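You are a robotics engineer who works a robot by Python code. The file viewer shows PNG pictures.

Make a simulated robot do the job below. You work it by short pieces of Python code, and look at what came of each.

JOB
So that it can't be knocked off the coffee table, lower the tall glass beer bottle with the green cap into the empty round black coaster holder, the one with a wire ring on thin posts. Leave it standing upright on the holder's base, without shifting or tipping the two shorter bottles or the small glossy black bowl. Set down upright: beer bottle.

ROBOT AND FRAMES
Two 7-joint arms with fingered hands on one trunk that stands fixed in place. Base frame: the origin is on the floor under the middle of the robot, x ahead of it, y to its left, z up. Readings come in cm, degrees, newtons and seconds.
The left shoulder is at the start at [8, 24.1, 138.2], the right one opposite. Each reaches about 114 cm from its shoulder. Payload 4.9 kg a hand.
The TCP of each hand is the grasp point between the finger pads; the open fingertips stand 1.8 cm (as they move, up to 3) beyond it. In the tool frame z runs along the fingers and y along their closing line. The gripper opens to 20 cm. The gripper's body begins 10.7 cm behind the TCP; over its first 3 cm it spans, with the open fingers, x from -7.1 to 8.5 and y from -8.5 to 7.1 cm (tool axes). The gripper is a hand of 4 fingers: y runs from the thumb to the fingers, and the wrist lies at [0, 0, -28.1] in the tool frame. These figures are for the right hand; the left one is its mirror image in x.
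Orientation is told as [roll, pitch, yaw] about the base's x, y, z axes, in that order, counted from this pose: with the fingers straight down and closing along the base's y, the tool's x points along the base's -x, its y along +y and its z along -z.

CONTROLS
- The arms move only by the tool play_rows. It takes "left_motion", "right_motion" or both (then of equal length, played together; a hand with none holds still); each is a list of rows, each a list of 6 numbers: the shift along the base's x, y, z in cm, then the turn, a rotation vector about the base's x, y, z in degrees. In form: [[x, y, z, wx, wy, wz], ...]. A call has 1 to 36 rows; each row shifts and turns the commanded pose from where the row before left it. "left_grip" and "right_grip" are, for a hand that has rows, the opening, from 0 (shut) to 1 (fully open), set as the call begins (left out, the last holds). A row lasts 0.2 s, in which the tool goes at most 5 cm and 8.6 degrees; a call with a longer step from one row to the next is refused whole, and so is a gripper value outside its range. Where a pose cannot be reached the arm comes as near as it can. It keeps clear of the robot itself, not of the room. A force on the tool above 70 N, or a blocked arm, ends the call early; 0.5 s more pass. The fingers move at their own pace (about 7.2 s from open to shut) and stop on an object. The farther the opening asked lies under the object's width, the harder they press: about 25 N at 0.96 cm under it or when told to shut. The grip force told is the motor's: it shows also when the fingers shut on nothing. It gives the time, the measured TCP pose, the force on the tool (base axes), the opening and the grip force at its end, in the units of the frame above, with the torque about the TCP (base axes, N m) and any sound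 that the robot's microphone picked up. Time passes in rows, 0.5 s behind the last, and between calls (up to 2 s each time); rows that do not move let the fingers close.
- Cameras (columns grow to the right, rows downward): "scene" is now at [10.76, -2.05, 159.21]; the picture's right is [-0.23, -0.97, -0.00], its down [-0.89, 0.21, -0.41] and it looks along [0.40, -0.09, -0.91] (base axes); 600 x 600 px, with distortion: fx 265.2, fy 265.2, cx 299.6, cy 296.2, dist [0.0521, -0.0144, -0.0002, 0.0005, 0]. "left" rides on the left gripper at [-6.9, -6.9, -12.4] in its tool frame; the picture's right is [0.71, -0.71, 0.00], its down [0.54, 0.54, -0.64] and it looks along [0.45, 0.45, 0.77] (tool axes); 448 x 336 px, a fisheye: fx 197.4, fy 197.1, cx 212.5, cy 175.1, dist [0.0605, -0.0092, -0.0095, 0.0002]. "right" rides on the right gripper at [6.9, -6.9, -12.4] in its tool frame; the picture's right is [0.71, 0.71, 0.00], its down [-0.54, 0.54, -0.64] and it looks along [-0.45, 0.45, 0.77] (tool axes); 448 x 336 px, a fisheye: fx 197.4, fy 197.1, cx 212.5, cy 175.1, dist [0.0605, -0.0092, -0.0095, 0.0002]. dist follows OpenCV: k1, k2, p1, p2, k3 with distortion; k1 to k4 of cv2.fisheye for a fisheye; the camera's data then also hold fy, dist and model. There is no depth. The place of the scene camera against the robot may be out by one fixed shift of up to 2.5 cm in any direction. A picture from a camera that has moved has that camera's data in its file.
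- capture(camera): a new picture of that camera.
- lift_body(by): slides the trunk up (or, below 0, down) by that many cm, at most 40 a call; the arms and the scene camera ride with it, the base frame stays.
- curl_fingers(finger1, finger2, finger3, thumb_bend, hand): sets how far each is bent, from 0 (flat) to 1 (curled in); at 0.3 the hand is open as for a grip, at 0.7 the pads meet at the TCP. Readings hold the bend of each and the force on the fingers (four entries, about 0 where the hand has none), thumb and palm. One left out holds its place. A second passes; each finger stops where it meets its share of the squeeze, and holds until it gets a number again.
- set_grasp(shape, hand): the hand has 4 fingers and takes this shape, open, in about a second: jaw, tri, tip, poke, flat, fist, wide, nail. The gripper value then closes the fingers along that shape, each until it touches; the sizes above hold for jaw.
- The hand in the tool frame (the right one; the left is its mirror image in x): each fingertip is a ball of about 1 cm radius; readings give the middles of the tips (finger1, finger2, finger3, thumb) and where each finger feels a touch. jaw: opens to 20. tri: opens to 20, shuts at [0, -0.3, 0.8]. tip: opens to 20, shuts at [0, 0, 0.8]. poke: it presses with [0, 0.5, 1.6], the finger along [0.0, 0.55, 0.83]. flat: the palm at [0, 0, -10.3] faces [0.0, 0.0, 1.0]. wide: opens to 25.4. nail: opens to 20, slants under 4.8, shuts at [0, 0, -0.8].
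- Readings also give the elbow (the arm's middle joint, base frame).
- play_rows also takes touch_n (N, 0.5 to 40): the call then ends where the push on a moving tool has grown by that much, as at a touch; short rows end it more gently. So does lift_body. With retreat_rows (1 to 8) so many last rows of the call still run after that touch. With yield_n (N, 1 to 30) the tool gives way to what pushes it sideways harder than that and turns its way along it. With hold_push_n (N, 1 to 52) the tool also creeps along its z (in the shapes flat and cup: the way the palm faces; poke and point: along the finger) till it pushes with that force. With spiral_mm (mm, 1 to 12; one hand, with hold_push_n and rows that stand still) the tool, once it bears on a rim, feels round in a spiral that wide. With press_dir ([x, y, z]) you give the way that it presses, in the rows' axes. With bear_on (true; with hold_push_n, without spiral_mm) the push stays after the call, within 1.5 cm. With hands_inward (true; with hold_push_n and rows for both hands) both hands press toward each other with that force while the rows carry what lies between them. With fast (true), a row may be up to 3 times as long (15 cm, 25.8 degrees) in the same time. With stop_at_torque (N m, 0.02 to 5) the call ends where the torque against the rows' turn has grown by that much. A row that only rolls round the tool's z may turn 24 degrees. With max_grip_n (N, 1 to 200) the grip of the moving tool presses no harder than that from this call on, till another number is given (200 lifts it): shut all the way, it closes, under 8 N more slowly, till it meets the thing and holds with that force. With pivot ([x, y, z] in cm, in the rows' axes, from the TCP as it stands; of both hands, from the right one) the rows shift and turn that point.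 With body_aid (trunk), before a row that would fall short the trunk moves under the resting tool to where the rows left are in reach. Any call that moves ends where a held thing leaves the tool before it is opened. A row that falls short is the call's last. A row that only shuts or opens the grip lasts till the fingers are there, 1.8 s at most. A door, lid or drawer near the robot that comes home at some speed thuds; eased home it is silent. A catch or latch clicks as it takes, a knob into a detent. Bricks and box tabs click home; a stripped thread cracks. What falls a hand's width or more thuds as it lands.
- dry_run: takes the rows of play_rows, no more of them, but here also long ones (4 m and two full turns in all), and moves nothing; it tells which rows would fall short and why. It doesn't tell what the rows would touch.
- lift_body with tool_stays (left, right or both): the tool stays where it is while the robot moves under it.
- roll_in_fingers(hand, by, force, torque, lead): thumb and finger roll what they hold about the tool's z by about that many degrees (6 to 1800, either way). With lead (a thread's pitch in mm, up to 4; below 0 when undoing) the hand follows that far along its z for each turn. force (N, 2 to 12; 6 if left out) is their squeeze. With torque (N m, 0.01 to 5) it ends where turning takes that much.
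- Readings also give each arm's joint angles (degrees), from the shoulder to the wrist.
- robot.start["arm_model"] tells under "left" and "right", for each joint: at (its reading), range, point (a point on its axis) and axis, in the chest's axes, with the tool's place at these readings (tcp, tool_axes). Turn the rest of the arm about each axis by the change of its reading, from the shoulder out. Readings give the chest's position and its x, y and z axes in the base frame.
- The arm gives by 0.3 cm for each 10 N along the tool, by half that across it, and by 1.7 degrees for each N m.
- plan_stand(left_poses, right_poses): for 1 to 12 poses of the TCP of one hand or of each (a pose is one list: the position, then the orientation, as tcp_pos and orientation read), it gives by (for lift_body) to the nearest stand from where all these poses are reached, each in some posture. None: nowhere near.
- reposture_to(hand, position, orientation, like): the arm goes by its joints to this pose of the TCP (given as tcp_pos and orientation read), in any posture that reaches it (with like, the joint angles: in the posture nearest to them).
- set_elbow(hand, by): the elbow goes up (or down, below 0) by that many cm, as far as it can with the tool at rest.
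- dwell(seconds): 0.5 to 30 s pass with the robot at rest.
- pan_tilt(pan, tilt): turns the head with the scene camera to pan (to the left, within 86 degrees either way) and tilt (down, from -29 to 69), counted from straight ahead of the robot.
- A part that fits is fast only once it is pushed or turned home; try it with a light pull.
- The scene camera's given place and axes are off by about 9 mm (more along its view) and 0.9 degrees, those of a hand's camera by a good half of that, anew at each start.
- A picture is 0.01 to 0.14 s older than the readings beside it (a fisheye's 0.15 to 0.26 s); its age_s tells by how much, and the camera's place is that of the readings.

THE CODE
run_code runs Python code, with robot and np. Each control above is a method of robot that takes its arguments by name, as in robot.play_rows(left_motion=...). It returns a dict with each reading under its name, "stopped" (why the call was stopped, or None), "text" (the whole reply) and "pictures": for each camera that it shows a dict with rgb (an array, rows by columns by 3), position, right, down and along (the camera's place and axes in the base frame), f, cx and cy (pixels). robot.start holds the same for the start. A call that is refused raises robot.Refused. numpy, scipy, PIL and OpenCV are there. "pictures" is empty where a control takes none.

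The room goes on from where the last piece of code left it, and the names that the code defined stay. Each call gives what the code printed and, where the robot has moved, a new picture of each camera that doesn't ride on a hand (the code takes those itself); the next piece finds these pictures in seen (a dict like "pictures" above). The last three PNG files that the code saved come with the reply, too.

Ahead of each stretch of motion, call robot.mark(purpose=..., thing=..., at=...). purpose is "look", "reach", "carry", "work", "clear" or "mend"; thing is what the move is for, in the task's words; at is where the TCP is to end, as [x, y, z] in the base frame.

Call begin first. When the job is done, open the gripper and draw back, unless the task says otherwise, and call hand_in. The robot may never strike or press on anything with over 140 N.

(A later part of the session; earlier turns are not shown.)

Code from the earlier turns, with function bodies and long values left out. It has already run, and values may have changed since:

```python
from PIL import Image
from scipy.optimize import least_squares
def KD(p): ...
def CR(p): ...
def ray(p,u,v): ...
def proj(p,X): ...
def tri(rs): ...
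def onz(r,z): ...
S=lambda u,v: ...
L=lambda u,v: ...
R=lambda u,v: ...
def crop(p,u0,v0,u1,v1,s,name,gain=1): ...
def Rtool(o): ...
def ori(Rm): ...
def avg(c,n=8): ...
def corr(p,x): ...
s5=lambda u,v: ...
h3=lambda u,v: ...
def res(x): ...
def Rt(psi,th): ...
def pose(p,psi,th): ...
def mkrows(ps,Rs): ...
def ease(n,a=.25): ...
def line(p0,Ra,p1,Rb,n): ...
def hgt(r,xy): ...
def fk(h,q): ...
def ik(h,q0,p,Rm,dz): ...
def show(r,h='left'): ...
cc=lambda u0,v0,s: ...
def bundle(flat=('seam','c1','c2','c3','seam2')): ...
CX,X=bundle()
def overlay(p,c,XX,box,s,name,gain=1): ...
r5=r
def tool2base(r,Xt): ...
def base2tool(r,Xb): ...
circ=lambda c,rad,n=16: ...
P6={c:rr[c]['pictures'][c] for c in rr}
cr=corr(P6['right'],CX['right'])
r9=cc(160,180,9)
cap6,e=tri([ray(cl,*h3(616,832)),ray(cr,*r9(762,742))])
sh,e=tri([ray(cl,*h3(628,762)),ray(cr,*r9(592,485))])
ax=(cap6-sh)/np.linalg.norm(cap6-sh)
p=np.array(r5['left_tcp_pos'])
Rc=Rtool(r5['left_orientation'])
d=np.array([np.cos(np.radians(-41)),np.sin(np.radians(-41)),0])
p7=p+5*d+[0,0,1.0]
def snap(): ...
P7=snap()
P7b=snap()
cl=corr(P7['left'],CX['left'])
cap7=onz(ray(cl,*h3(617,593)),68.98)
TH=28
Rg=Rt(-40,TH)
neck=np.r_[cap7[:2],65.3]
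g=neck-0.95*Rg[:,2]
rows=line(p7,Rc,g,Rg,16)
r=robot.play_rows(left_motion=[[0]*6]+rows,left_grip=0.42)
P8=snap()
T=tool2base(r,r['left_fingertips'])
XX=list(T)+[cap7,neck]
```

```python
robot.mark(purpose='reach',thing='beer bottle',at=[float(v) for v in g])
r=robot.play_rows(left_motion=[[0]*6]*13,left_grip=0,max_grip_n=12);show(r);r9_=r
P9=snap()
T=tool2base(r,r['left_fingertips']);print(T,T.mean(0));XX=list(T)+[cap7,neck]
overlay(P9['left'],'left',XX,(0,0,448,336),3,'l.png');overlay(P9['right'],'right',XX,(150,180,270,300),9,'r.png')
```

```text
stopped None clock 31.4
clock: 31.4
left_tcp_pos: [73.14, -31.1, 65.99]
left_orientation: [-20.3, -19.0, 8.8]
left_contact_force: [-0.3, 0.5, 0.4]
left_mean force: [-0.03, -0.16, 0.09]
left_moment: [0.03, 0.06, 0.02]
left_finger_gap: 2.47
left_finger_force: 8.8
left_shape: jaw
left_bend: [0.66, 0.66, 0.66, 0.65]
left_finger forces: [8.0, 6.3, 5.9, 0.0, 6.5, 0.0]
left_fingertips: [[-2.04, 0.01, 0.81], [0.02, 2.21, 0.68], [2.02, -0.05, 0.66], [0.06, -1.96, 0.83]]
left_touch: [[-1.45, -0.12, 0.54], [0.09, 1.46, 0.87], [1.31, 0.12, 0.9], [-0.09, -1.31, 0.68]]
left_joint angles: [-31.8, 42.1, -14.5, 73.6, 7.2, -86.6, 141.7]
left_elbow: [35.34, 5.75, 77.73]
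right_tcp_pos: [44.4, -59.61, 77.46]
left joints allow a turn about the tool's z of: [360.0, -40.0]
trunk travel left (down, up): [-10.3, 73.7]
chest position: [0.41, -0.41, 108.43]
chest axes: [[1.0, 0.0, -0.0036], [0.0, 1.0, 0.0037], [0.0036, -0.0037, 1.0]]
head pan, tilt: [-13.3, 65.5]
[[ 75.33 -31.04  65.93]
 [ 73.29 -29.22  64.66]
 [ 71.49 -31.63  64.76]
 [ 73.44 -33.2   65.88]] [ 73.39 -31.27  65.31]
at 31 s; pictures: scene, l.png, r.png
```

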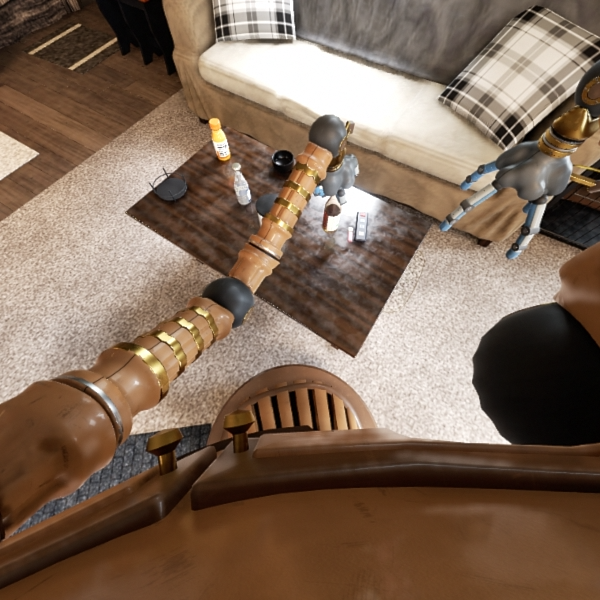

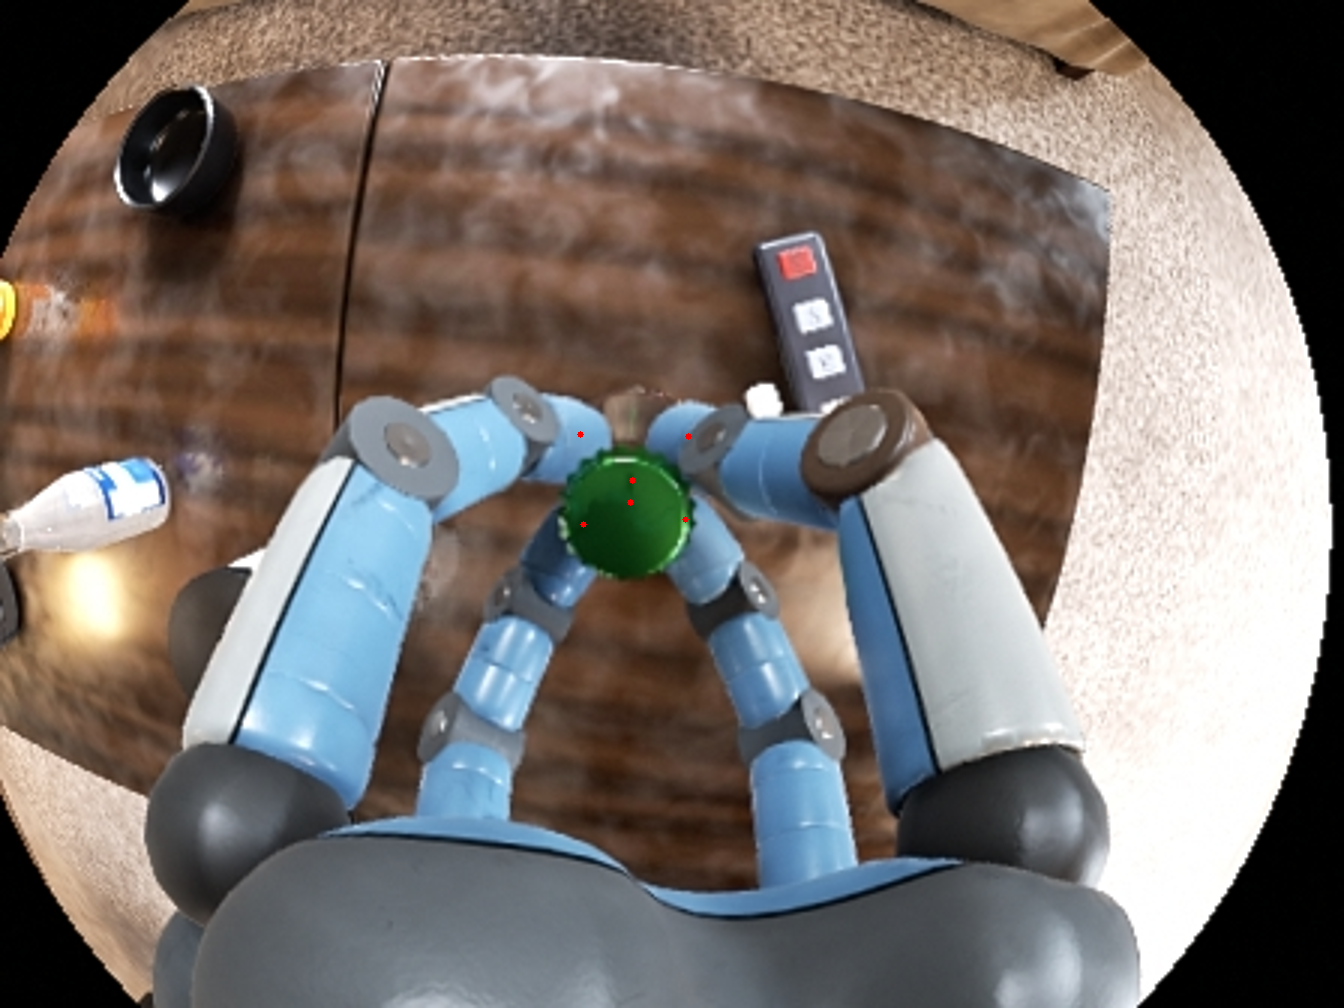

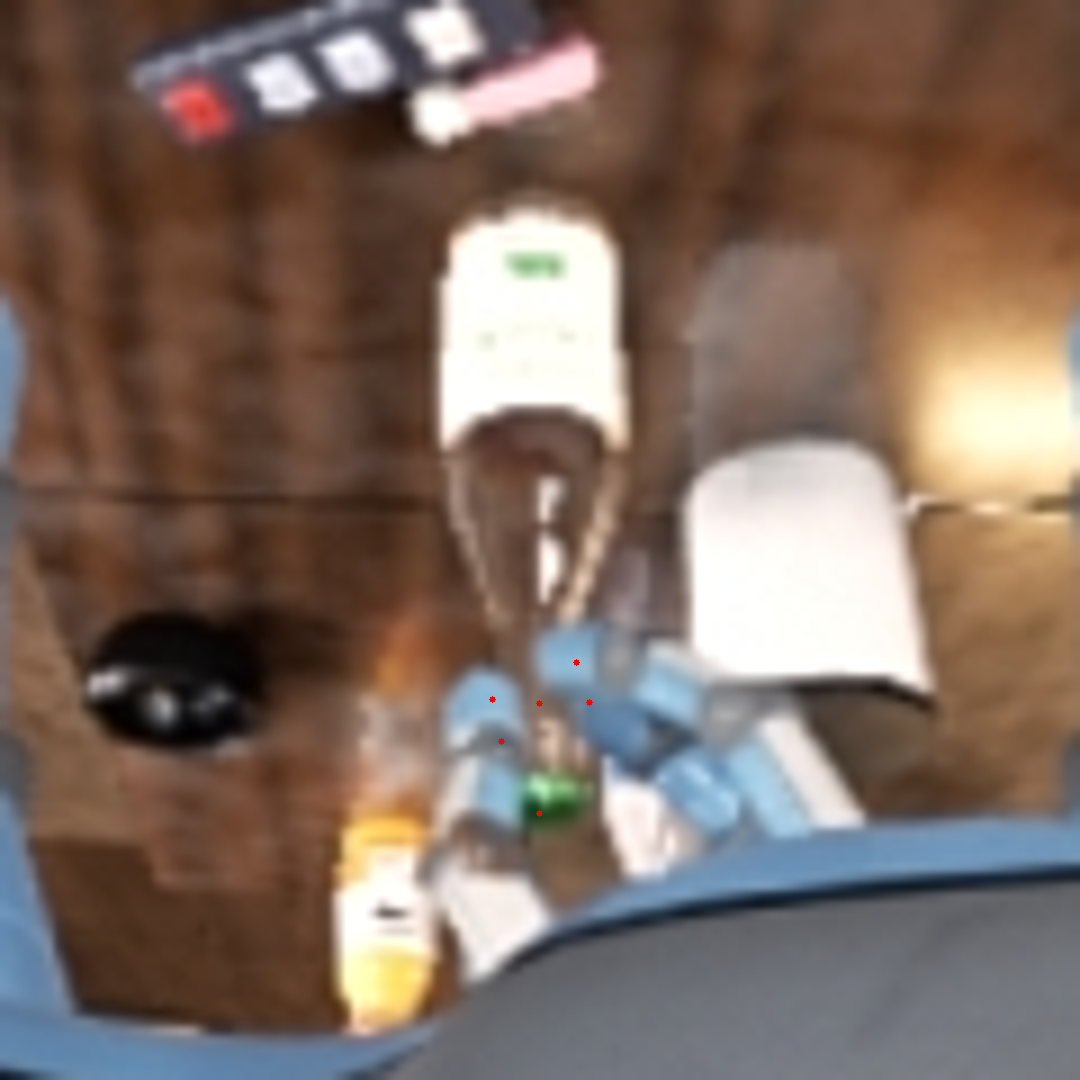

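```python
robot.mark(purpose='carry',thing='beer bottle',at=[104.8,26.7,66.8])
p10=g+[0,0,2.0]
r=robot.play_rows(left_motion=line(g,Rg,p10,Rg,5)+[[0]*6]*3);show(r);r10=r
P10=snap()
BT=base2tool(r9_,np.r_[[cap7],[[cap7[0],cap7[1],45.6]],circ([cap7[0],cap7[1],46],3.05)])
overlay(P10['left'],'left',tool2base(r,BT),(0,0,448,336),3,'l.png');overlay(P10['right'],'right',tool2base(r,BT),(150,180,270,300),9,'r.png')
```

```text
stopped None clock 33.1
clock: 33.1
left_tcp_pos: [73.19, -30.96, 68.24]
left_orientation: [-20.4, -19.1, 8.8]
left_contact_force: [-0.2, 0.0, -3.7]
left_mean force: [-0.06, 0.04, -4.13]
left_moment: [0.0, -0.02, -0.01]
left_finger_gap: 2.44
left_finger_force: 12.0
left_shape: jaw
left_bend: [0.66, 0.66, 0.66, 0.65]
left_finger forces: [10.4, 8.0, 7.7, 0.0, 9.0, 0.1]
left_fingertips: [[-2.04, 0.01, 0.81], [-0.11, 2.18, 0.77], [2.02, -0.05, 0.66], [0.02, -2.0, 0.72]]
left_touch: [[-1.41, -0.01, 0.57], [0.13, 1.57, 0.9], [1.29, 0.08, 0.88], [-0.03, -1.34, 0.55]]
left_joint angles: [-31.8, 42.9, -14.2, 75.0, 7.3, -88.9, 141.7]
left_elbow: [35.84, 5.38, 78.13]
right_tcp_pos: [44.39, -59.61, 77.47]
left joints allow a turn about the tool's z of: [360.0, -80.0]
trunk travel left (down, up): [-10.3, 73.7]
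chest position: [0.42, -0.41, 108.43]
chest axes: [[1.0, 0.0, -0.0037], [0.0, 1.0, 0.0037], [0.0037, -0.0037, 1.0]]
head pan, tilt: [-13.3, 65.5]
at 33 s; pictures: scene, l.png, r.png
```

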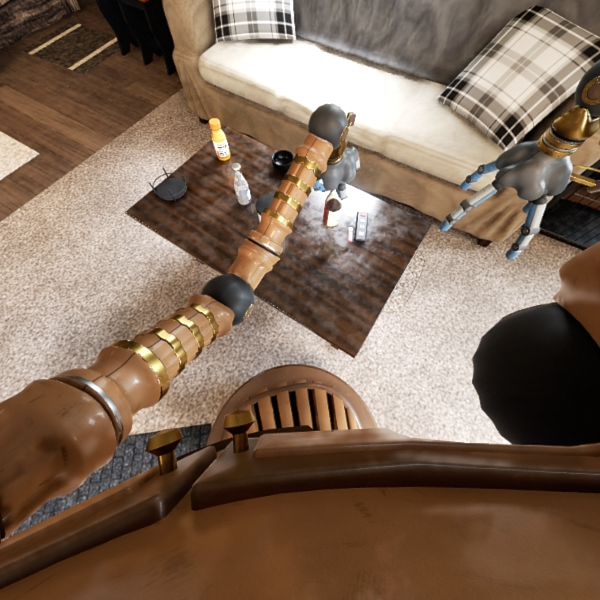

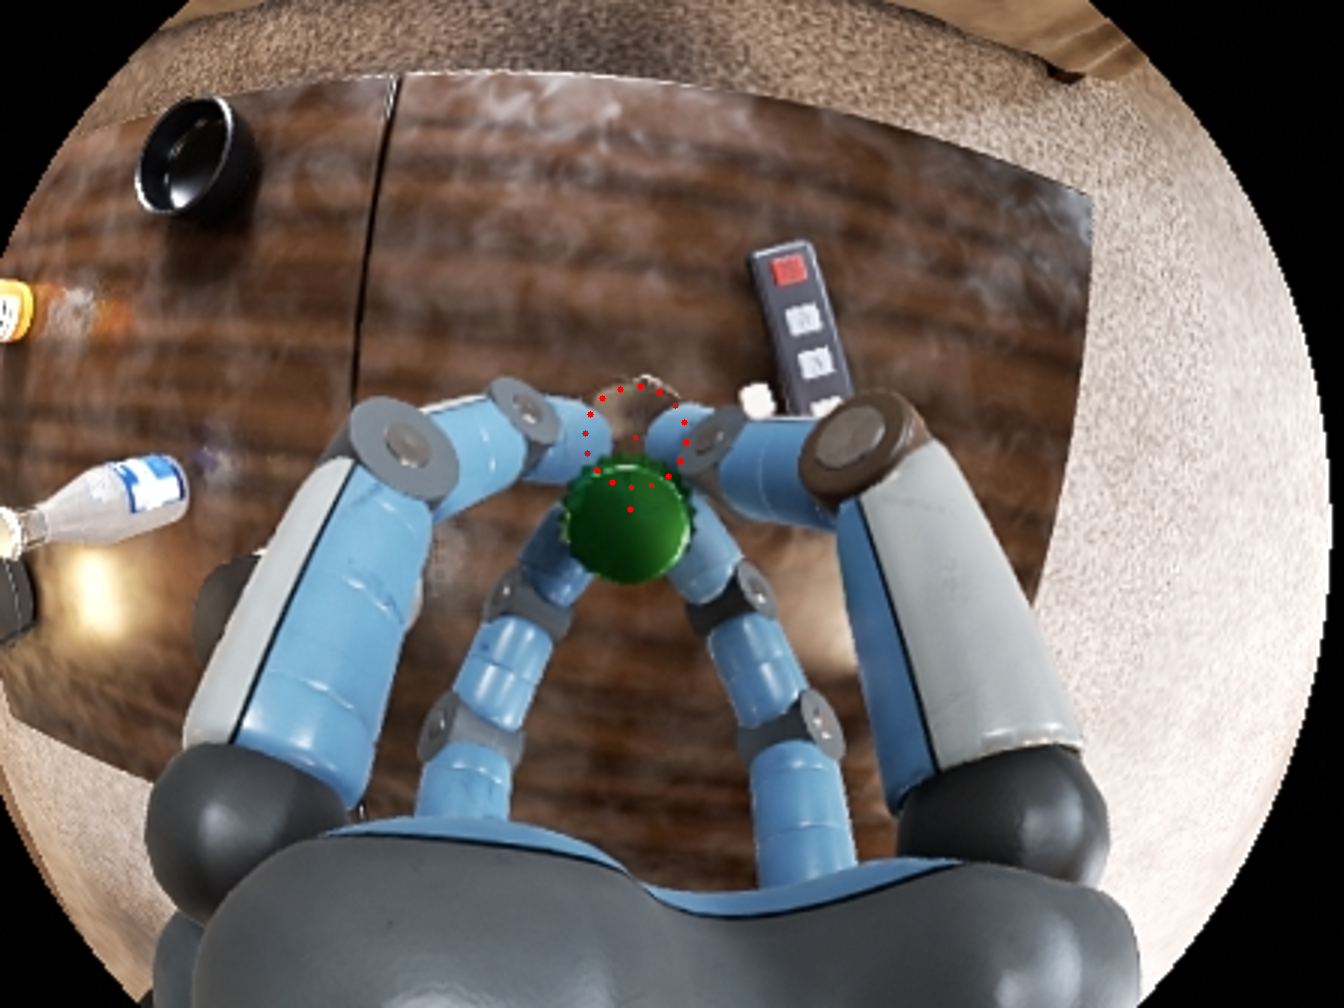

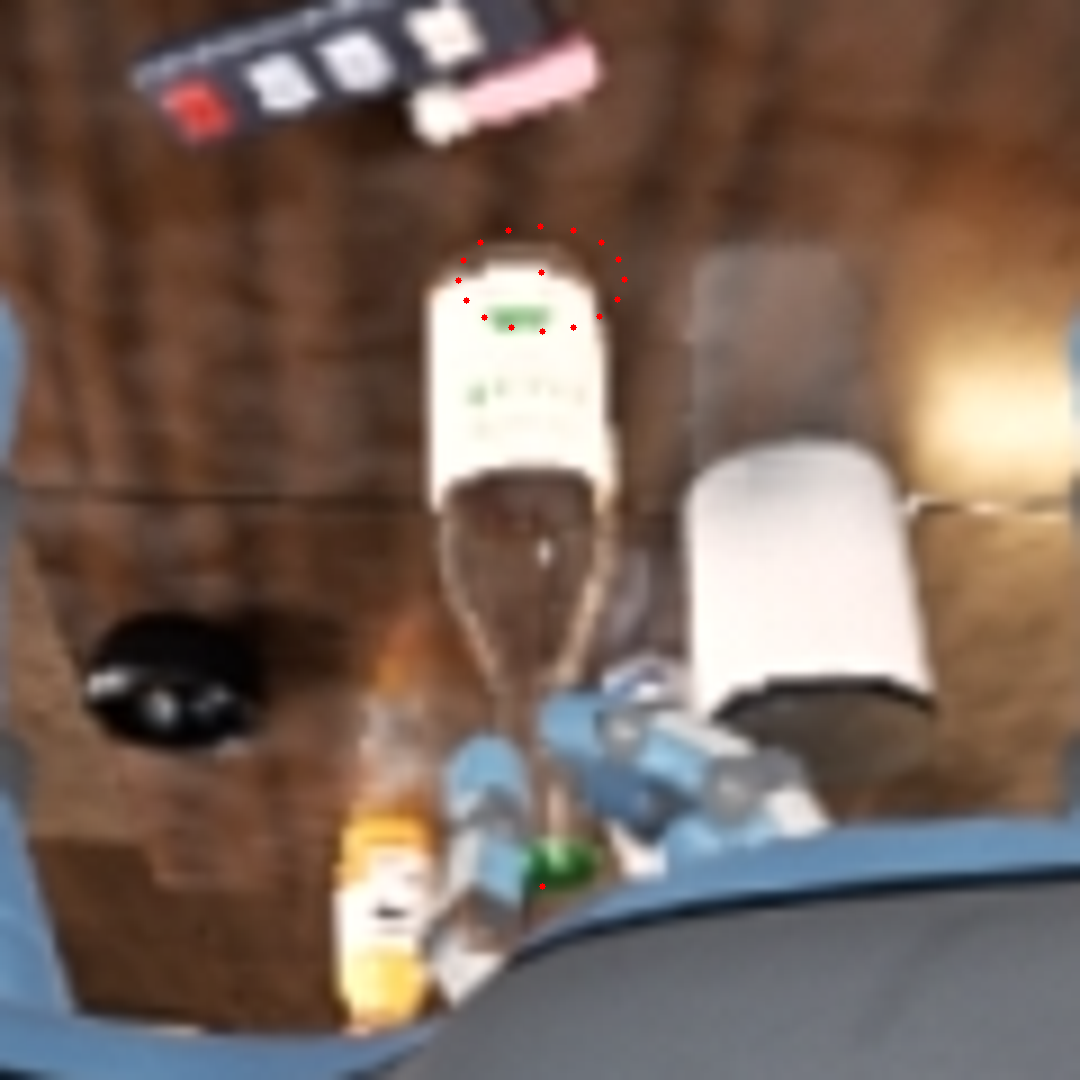

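```python
from scipy.interpolate import PchipInterpolator
Rh=Rt(2,TH)
W=np.array([p10,g+[0.3,0.3,10],g+[2,4,17.5],[80.5,-14,g[2]+21],[89,4,g[2]+21.5],[98,19.5,g[2]+19],[103.6,26.7,g[2]+13]])
s=np.r_[0,np.cumsum(np.linalg.norm(np.diff(W,axis=0),axis=1))];f=PchipInterpolator(s/s[-1],W)
k=ease(28,.22);ps=f(k);yaw=-40+42*np.clip((ps[:,1]-ps[0,1])/(ps[-1,1]-ps[0,1]),0,1)
rows=mkrows(ps,[Rt(y,TH) for y in yaw])
def clr(c,rad,top): return min(np.hypot(max(0,np.linalg.norm(p[:2]-c)-rad-4.5),max(0,p[2]-g[2]+45.6-top)) for p in ps)
cs=[clr([78.9,-9.9],5,57.9),clr([94.9,-1.2],3,62.8),clr([105.7,26.7],6.5,52.5),clr([122,3],3.5,66)]
t=robot.dry_run(left_motion=rows)['text'];print(cs,t,np.abs(rows).max(0))
assert min(cs)>3.5 and t.startswith('every row')
r=robot.play_rows(left_motion=rows+[[0]*6]);show(r);r11=r;p11=ps[-1]
P11=snap()
XX=np.r_[tool2base(r,BT),[X['p%d'%i] for i in (1,2,3,4)]]
overlay(P11['left'],'left',XX,(140,80,290,230),7,'l.png',1.5);overlay(P11['scene'],'scene',XX,(90,90,230,230),7,'a.png',1.3);overlay(P11['right'],'right',XX,(170,220,270,300),9,'r.png')
```

```text
[np.float64(7.809316210343705), np.float64(4.297534690269214), np.float64(6.100000000000001), np.float64(21.14456914011684)] every row is in reach
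left fingertips at the last pose, as now bent (base frame): [[105.2, 28.2, 79.2], [102.5, 28.3, 77.8], [102.7, 25.2, 77.9], [105.2, 25.3, 79.2]] [1.73 3.36 3.41 0.   0.   2.45]
stopped None clock 39.4
clock: 39.4
left_tcp_pos: [103.76, 26.7, 79.21]
left_orientation: [-20.5, -19.3, 50.7]
left_contact_force: [0.2, -0.7, -4.4]
left_moment: [-0.04, 0.05, 0.0]
left_finger_gap: 2.47
left_finger_force: 11.9
left_shape: jaw
left_bend: [0.66, 0.66, 0.66, 0.65]
left_finger forces: [11.0, 9.3, 8.9, 0.0, 9.7, 0.0]
left_fingertips: [[-2.0, -0.02, 0.71], [0.04, 2.18, 0.67], [1.97, -0.07, 0.68], [0.02, -2.0, 0.72]]
left_touch: [[-1.38, -0.06, 0.57], [0.14, 1.36, 0.88], [1.29, 0.01, 0.87], [-0.11, -1.36, 0.63]]
left_joint angles: [1.9, 64.7, -0.8, 46.8, 0.5, -83.4, 135.9]
left_elbow: [49.94, 25.55, 93.06]
right_tcp_pos: [44.39, -59.6, 77.47]
left joints allow a turn about the tool's z of: [330.0, -40.0]
trunk travel left (down, up): [-10.3, 73.7]
chest position: [0.5, -0.16, 108.47]
chest axes: [[1.0, 0.0, -0.0048], [0.0, 1.0, 0.0017], [0.0048, -0.0017, 1.0]]
head pan, tilt: [-13.3, 65.5]
at 39 s; pictures: scene, l.png, a.png, r.png
```

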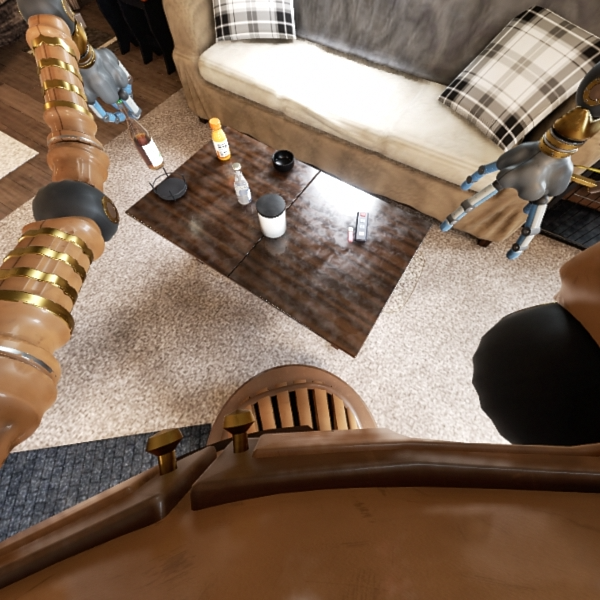

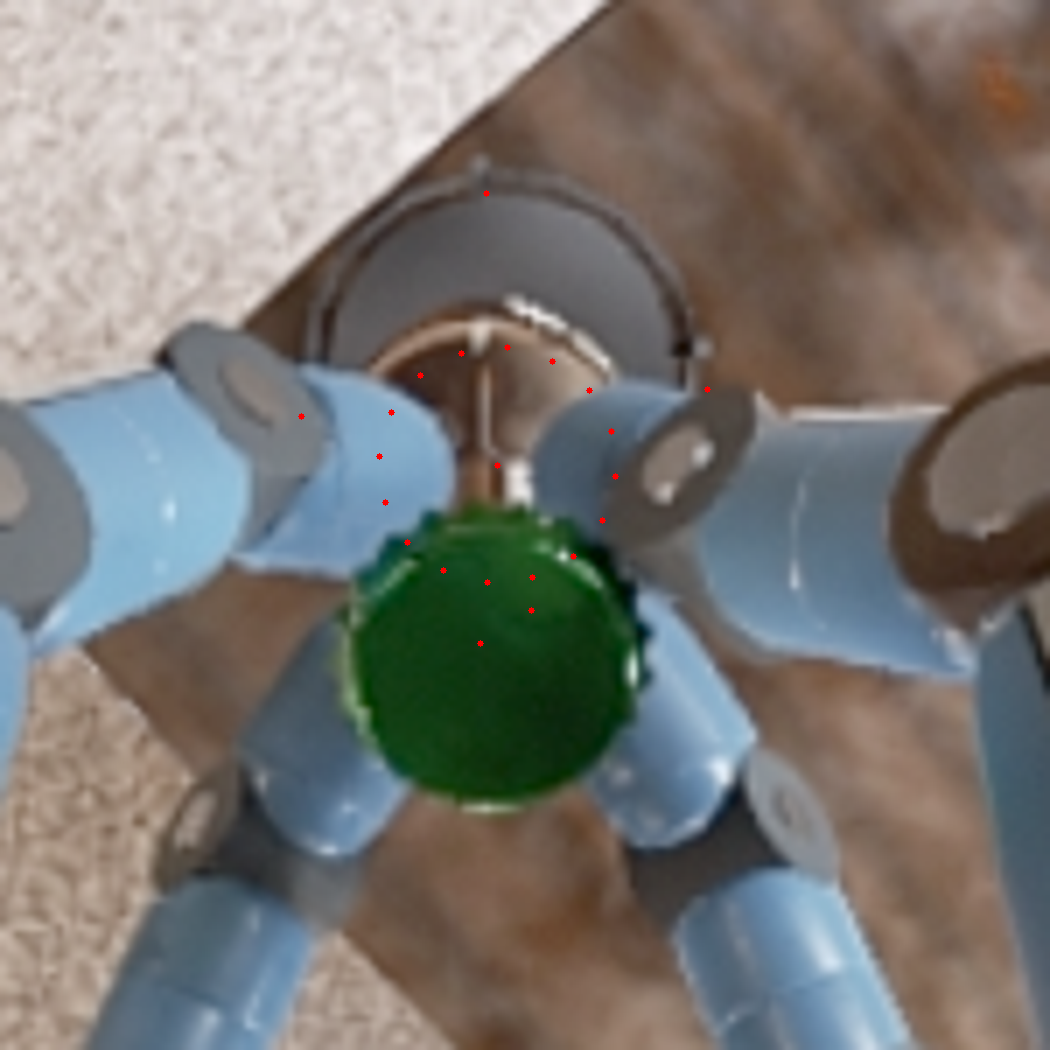

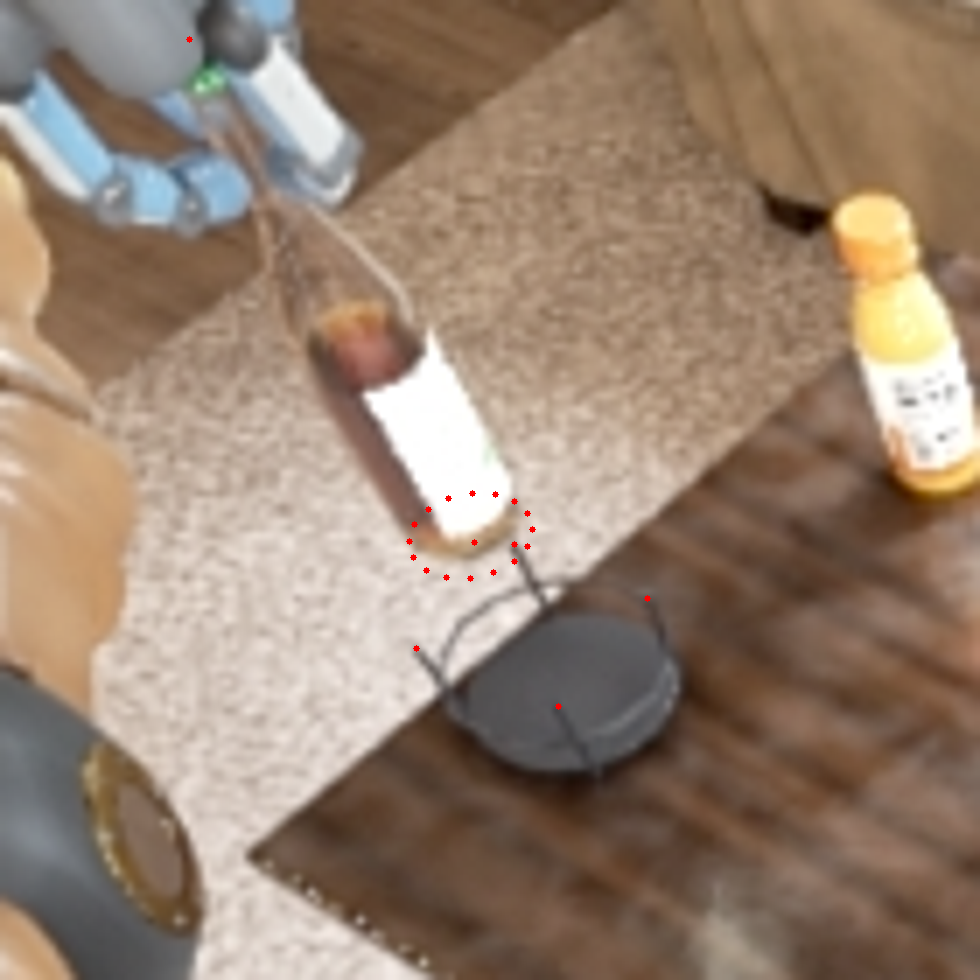

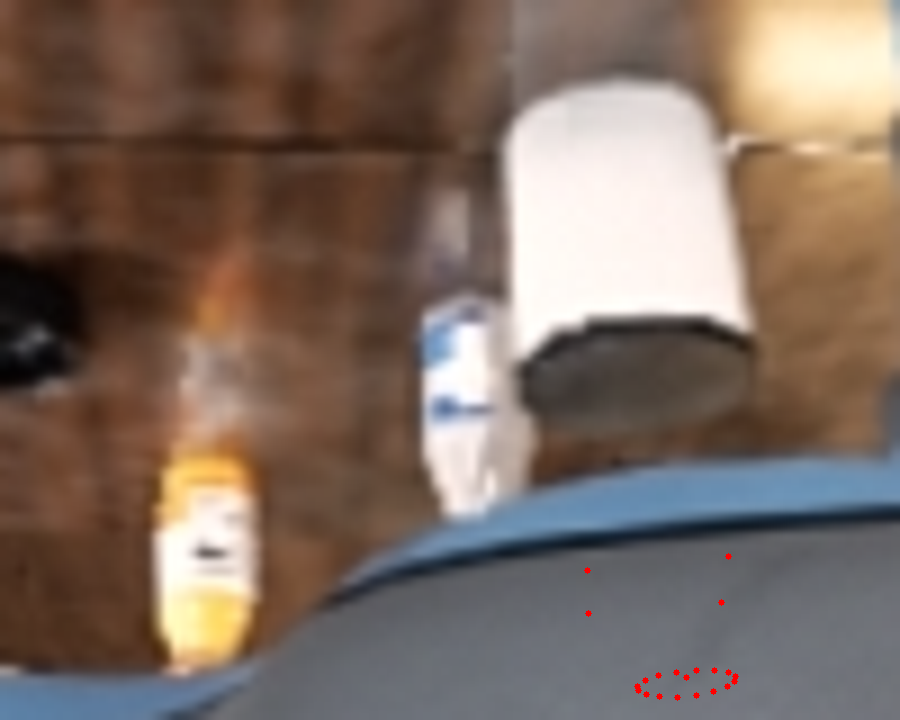

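```python
cl=corr(P11['left'],CX['left']);cs_=corr(P11['scene'],CX['scene']);l11=cc(140,80,7);s11=cc(90,90,7)
q1,e1=tri([ray(cl,*l11(480,162)),ray(cs_,*s11(514,546))]);q4,e4=tri([ray(cl,*l11(702,347)),ray(cs_,*s11(649,602))]);print(q1,e1,q4,e4)
zp=(q1[2]+q4[2])/2
q2=onz(ray(cs_,*s11(417,651)),zp);q3=onz(ray(cs_,*s11(557,707)),zp);print(q2,q3);H=(q1+q2+q3+q4)/4;print('H',H)
def fitc(pp):
    pp=np.array(pp)[:,:2];return least_squares(lambda c:np.linalg.norm(pp-c[:2],axis=1)-c[2],np.r_[pp.mean(0)-[2,0],4]).x
for z in (46,46.5):
    print('base L',z,fitc([onz(ray(cl,*l11(*uv)),z) for uv in [(333,350),(350,287),(400,225),(490,195),(580,215),(640,270),(670,350)]]),'S',fitc([onz(ray(cs_,*s11(*uv)),z) for uv in [(590,613),(660,638),(680,685),(640,745),(560,771),(490,750),(463,700),(510,637)]]))
print('body',fitc([onz(ray(cl,*l11(*uv)),69.0) for uv in [(368,370),(410,328),(480,305),(550,320),(608,365)]]))
print('cap',onz(ray(cl,*l11(492,672)),81.8),'tips',tool2base(r11,r11['left_fingertips']).mean(0))
print('base scene',onz(ray(cs_,*s11(462,518)),59.2),hgt(ray(cs_,*s11(462,518)),[104.9,26.9]))
crop(robot.capture(camera='left')['pictures']['left'],140,80,290,230,7,'l.png',1.5)
```

```text
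[113.14  27.78  51.42] [0.07, 0.07] [107.62  20.7   51.12] [0.13, 0.13]
[106.18  33.4   51.27] [100.46  26.18  51.27]
H [106.85  27.01  51.27]
base L 46 [106.94  26.92   5.92] S [107.56  27.2    6.14]
base L 46.5 [106.94  26.92   5.86] S [106.98  27.01   6.11]
body [105.08  26.92   2.74]
cap [103.7   26.67  81.8 ] tips [104.07  26.72  78.59]
base scene [105.55  27.23  59.2 ] [104.87  27.    59.71]
at 39 s; pictures: l.png
```

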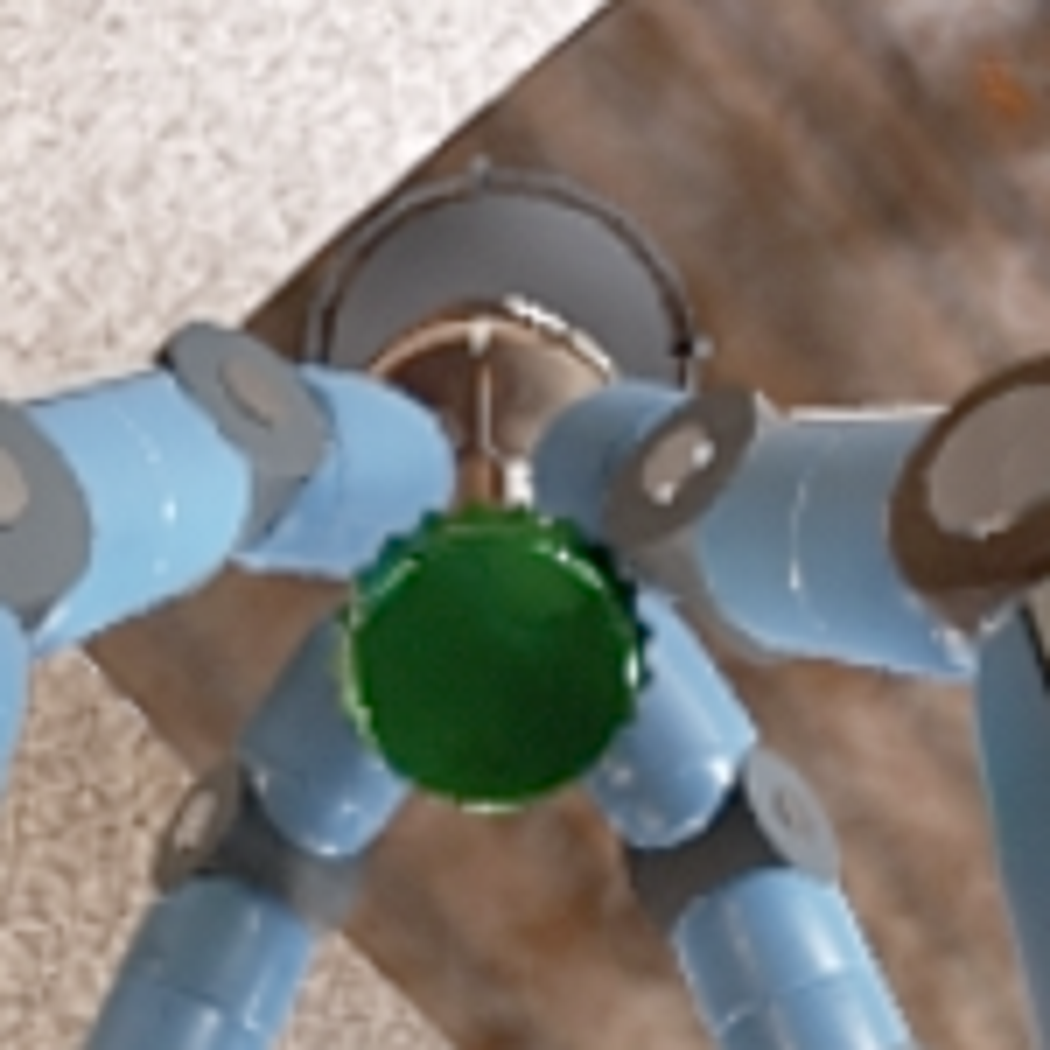

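```python
robot.mark(purpose='carry',thing='beer bottle',at=[106.0,26.9,66.8])
r=robot.lift_body(by=-10,touch_n=4);show(r);r12=r
P12=snap()
XX=np.r_[tool2base(r,BT),[q1,q2,q3,q4]]
overlay(P12['left'],'left',XX,(140,80,290,230),7,'l.png',1.5);overlay(P12['scene'],'scene',XX,(85,80,225,220),7,'a.png',1.3)
p=np.array(r['left_tcp_pos'])
print(robot.dry_run(left_motion=mkrows([p,np.array([104.9,26.85,67.2]),np.array([106.1,26.95,66.3])],[Rh]*3))['text'])
```

```text
stopped None clock 46.4
clock: 46.4
left_tcp_pos: [103.66, 26.59, 69.28]
left_orientation: [-20.5, -19.3, 50.7]
left_contact_force: [-0.2, -0.6, -4.1]
left_moment: [-0.02, 0.03, -0.01]
left_finger_gap: 2.49
left_finger_force: 12.6
left_shape: jaw
left_bend: [0.66, 0.66, 0.66, 0.65]
left_finger forces: [10.1, 9.1, 8.8, 0.1, 9.3, 0.0]
left_fingertips: [[-2.09, 0.01, 0.68], [0.04, 2.18, 0.67], [1.97, -0.07, 0.68], [0.02, -2.0, 0.72]]
left_touch: [[-1.32, 0.0, 0.5], [0.05, 1.44, 0.76], [1.32, 0.09, 0.87], [-0.19, -1.25, 0.44]]
left_joint angles: [2.3, 64.7, -2.1, 46.8, 1.4, -83.4, 136.4]
left_elbow: [50.5, 25.64, 83.06]
right_tcp_pos: [44.39, -59.67, 67.6]
trunk travel left (down, up): [-0.3, 83.7]
chest position: [0.51, -0.11, 98.37]
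chest axes: [[1.0, 0.0, -0.0048], [0.0, 1.0, 0.0017], [0.0048, -0.0017, 1.0]]
head pan, tilt: [-13.3, 65.5]
every row is in reach
left fingertips at the last pose, as now bent (base frame): [[107.7, 28.5, 66.2], [105.0, 28.5, 64.8], [105.3, 25.5, 64.9], [107.7, 25.6, 66.2]]
at 46 s; pictures: scene, l.png, a.png
```

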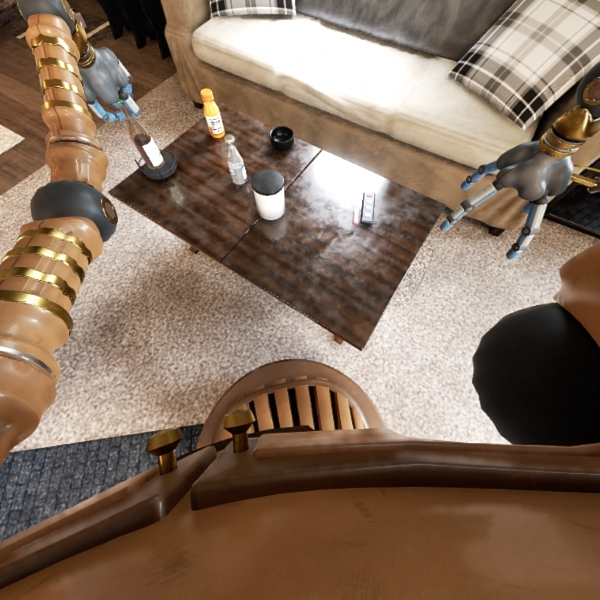

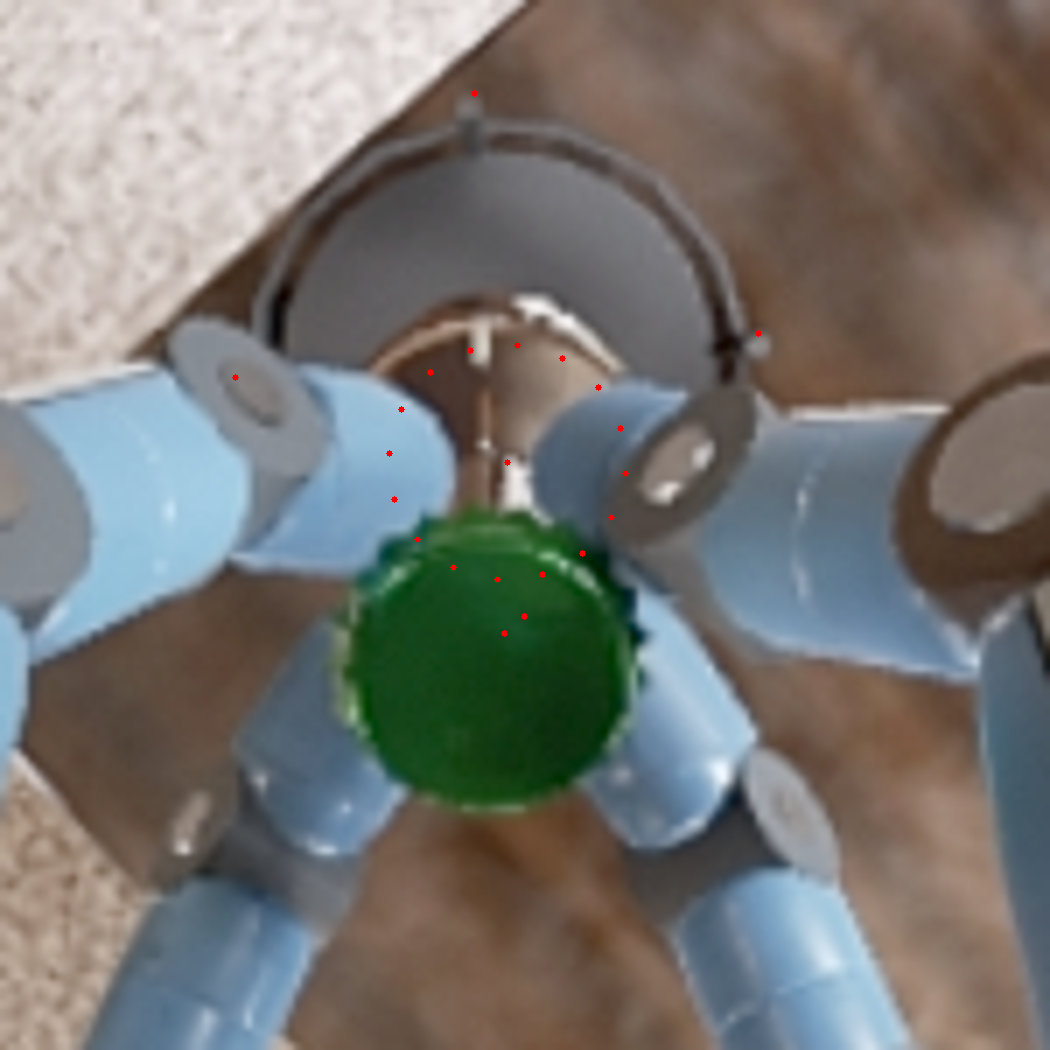

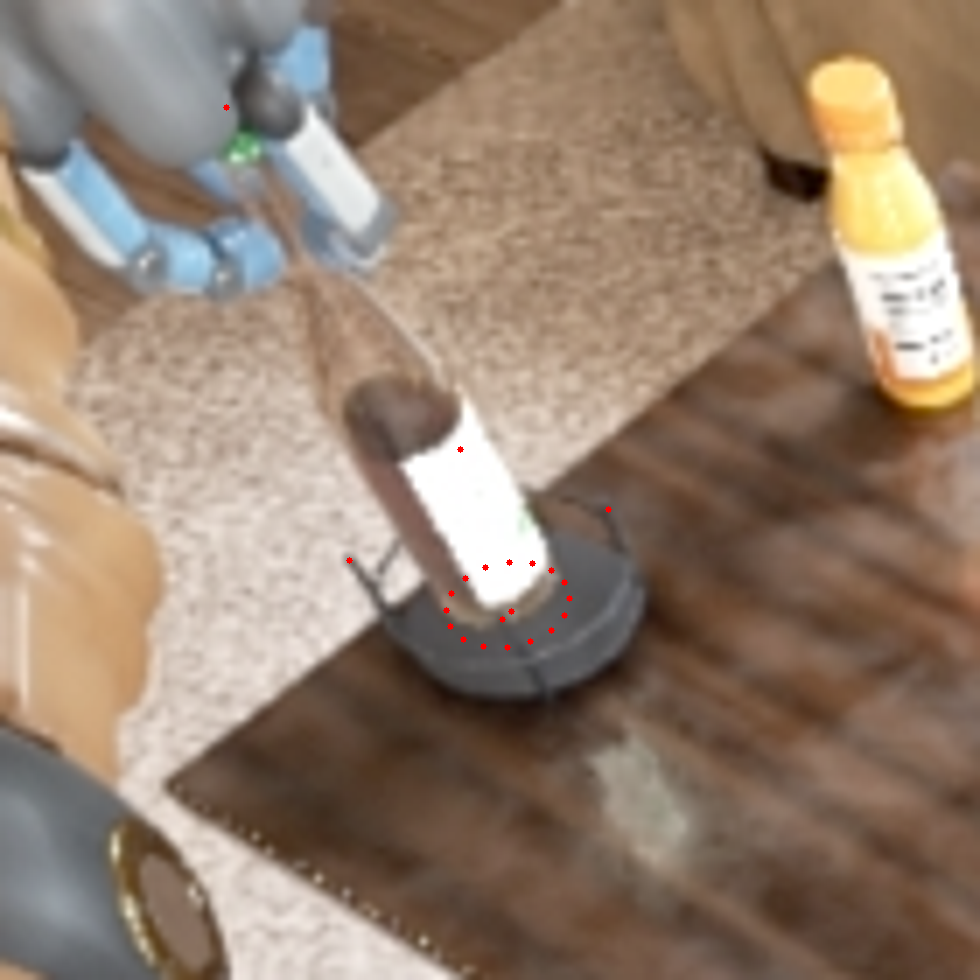

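```python
rows=[[.3,.06,-.35,0,0,0]]*4+[[0,0,-.35,0,0,0]]*2+[[0,0,-.18,0,0,0]]*11
r=robot.play_rows(left_motion=rows,touch_n=2.5);show(r);r13=r
P13=snap()
XX=np.r_[tool2base(r,BT),[q1,q2,q3,q4]]
overlay(P13['left'],'left',XX,(140,80,290,230),7,'l.png',1.5);overlay(P13['scene'],'scene',XX,(85,80,225,220),7,'a.png',1.3)
```

```text
stopped stopped in row 9 (left hand): the force on the tool changed by as much as was asked; the commanded pose now lies on the row's line, as far along as the tool got clock 48.6
clock: 48.6
left_tcp_pos: [104.89, 26.82, 67.23]
left_orientation: [-20.6, -19.3, 50.8]
left_contact_force: [-0.2, 0.1, -1.8]
left_moment: [-0.05, 0.02, 0.02]
left_finger_gap: 2.49
left_finger_force: 11.7
left_shape: jaw
left_bend: [0.66, 0.66, 0.66, 0.65]
left_finger forces: [10.5, 8.6, 8.9, 0.0, 9.5, 0.0]
left_fingertips: [[-2.09, 0.01, 0.68], [0.04, 2.18, 0.67], [1.97, -0.07, 0.68], [0.02, -2.0, 0.72]]
left_touch: [[-1.45, -0.05, 0.46], [0.1, 1.41, 0.83], [1.3, 0.17, 0.98], [-0.11, -1.28, 0.52]]
left_joint angles: [2.3, 66.3, -1.8, 40.7, 1.3, -78.7, 136.2]
left_elbow: [50.54, 25.55, 84.08]
right_tcp_pos: [44.39, -59.66, 67.58]
left joints allow a turn about the tool's z of: [320.0, -40.0]
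trunk travel left (down, up): [-0.3, 83.7]
chest position: [0.5, -0.12, 98.37]
chest axes: [[1.0, 0.0, -0.0046], [0.0, 1.0, 0.0018], [0.0046, -0.0018, 1.0]]
head pan, tilt: [-13.3, 65.5]
stopped in row 9 (left hand): the force on the tool changed by as much as was asked; the commanded pose now lies on the row's line, as far along as the tool got
at 49 s; pictures: scene, l.png, a.png
```

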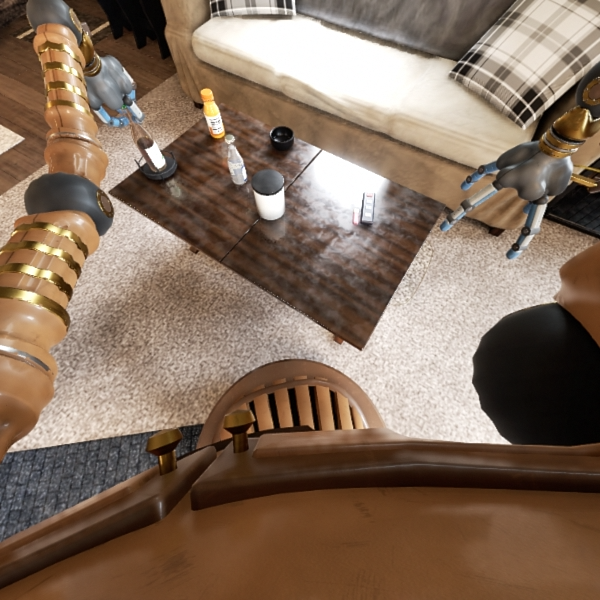

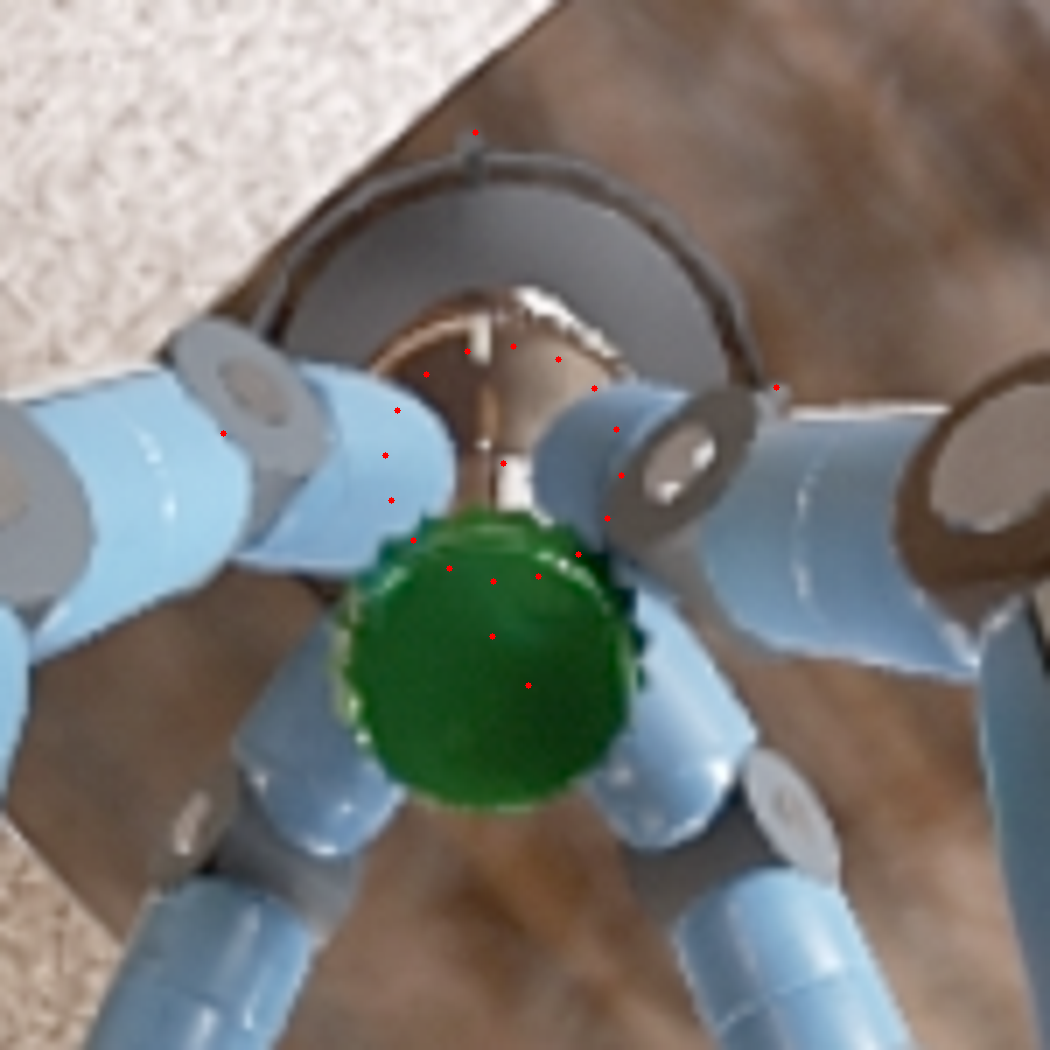

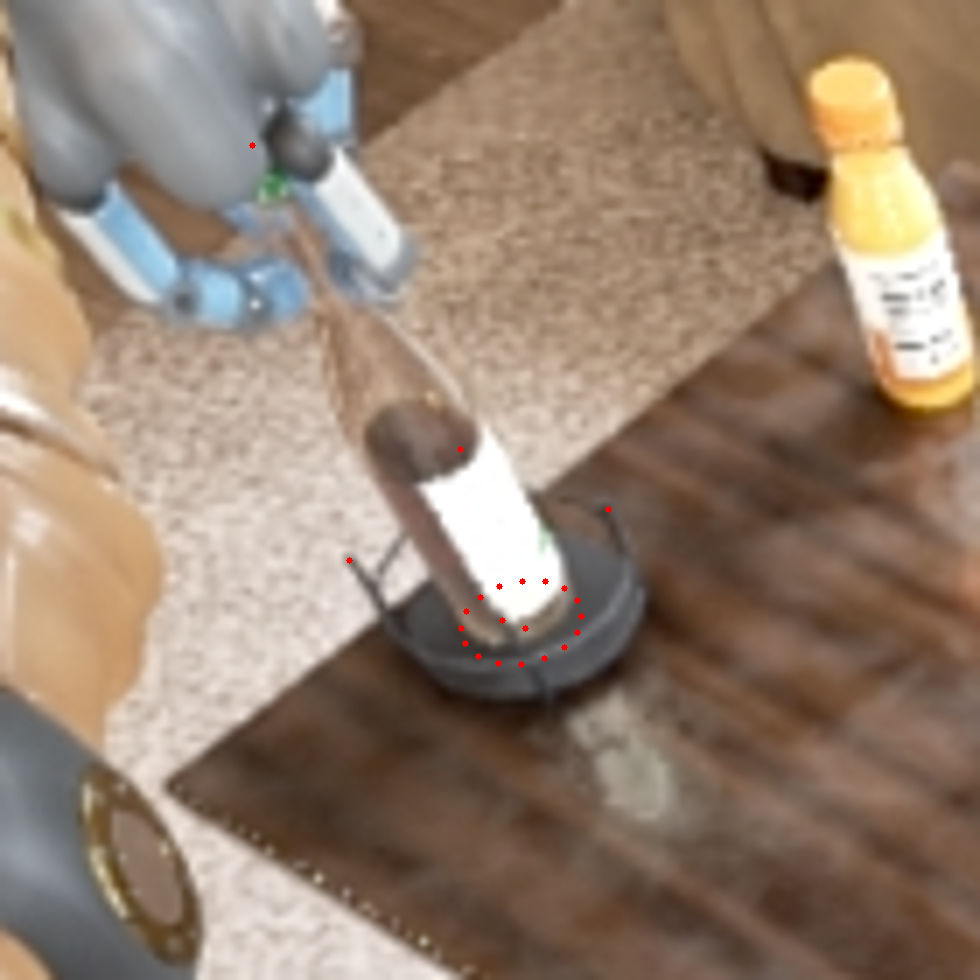

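```python
rows=[[.2,0,-.12,0,0,0],[.4,.02,-.1,0,0,0],[.45,.02,-.07,0,0,0],[.35,.02,-.05,0,0,0]]+[[0]*6]*2
r=robot.play_rows(left_motion=rows);show(r);r14=r
P14=snap()
XX=np.r_[tool2base(r,BT),[q1,q2,q3,q4]]
overlay(P14['left'],'left',XX,(140,80,290,230),7,'l.png',1.5);overlay(P14['scene'],'scene',XX,(85,80,225,220),7,'a.png',1.3)
```

```text
stopped None clock 50.3
clock: 50.3
left_tcp_pos: [106.17, 26.78, 66.99]
left_orientation: [-20.6, -19.2, 50.7]
left_contact_force: [-0.4, -0.7, 4.0]
left_mean force: [0.25, 0.03, 3.6]
left_moment: [-0.03, 0.16, 0.0]
left_finger_gap: 2.48
left_finger_force: 11.8
left_shape: jaw
left_bend: [0.66, 0.67, 0.67, 0.65]
left_finger forces: [11.3, 10.6, 11.1, 0.1, 10.6, 0.1]
left_fingertips: [[-2.09, -0.08, 0.82], [-0.14, 2.08, 0.61], [1.97, -0.07, 0.68], [0.02, -2.0, 0.72]]
left_touch: [[-1.37, -0.15, 0.55], [0.13, 1.36, 0.81], [1.29, -0.06, 0.87], [-0.08, -1.37, 0.59]]
left_joint angles: [2.1, 70.7, -1.7, 31.3, 1.3, -74.0, 136.0]
left_elbow: [51.71, 25.65, 87.8]
right_tcp_pos: [44.37, -59.67, 67.59]
left joints allow a turn about the tool's z of: [320.0, -40.0]
trunk travel left (down, up): [-0.3, 83.7]
chest position: [0.49, -0.25, 98.59]
chest axes: [[1.0, 0.0, -0.004], [0.0, 1.0, 0.002], [0.004, -0.002, 1.0]]
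head pan, tilt: [-13.3, 65.5]
at 50 s; pictures: scene, l.png, a.png
```

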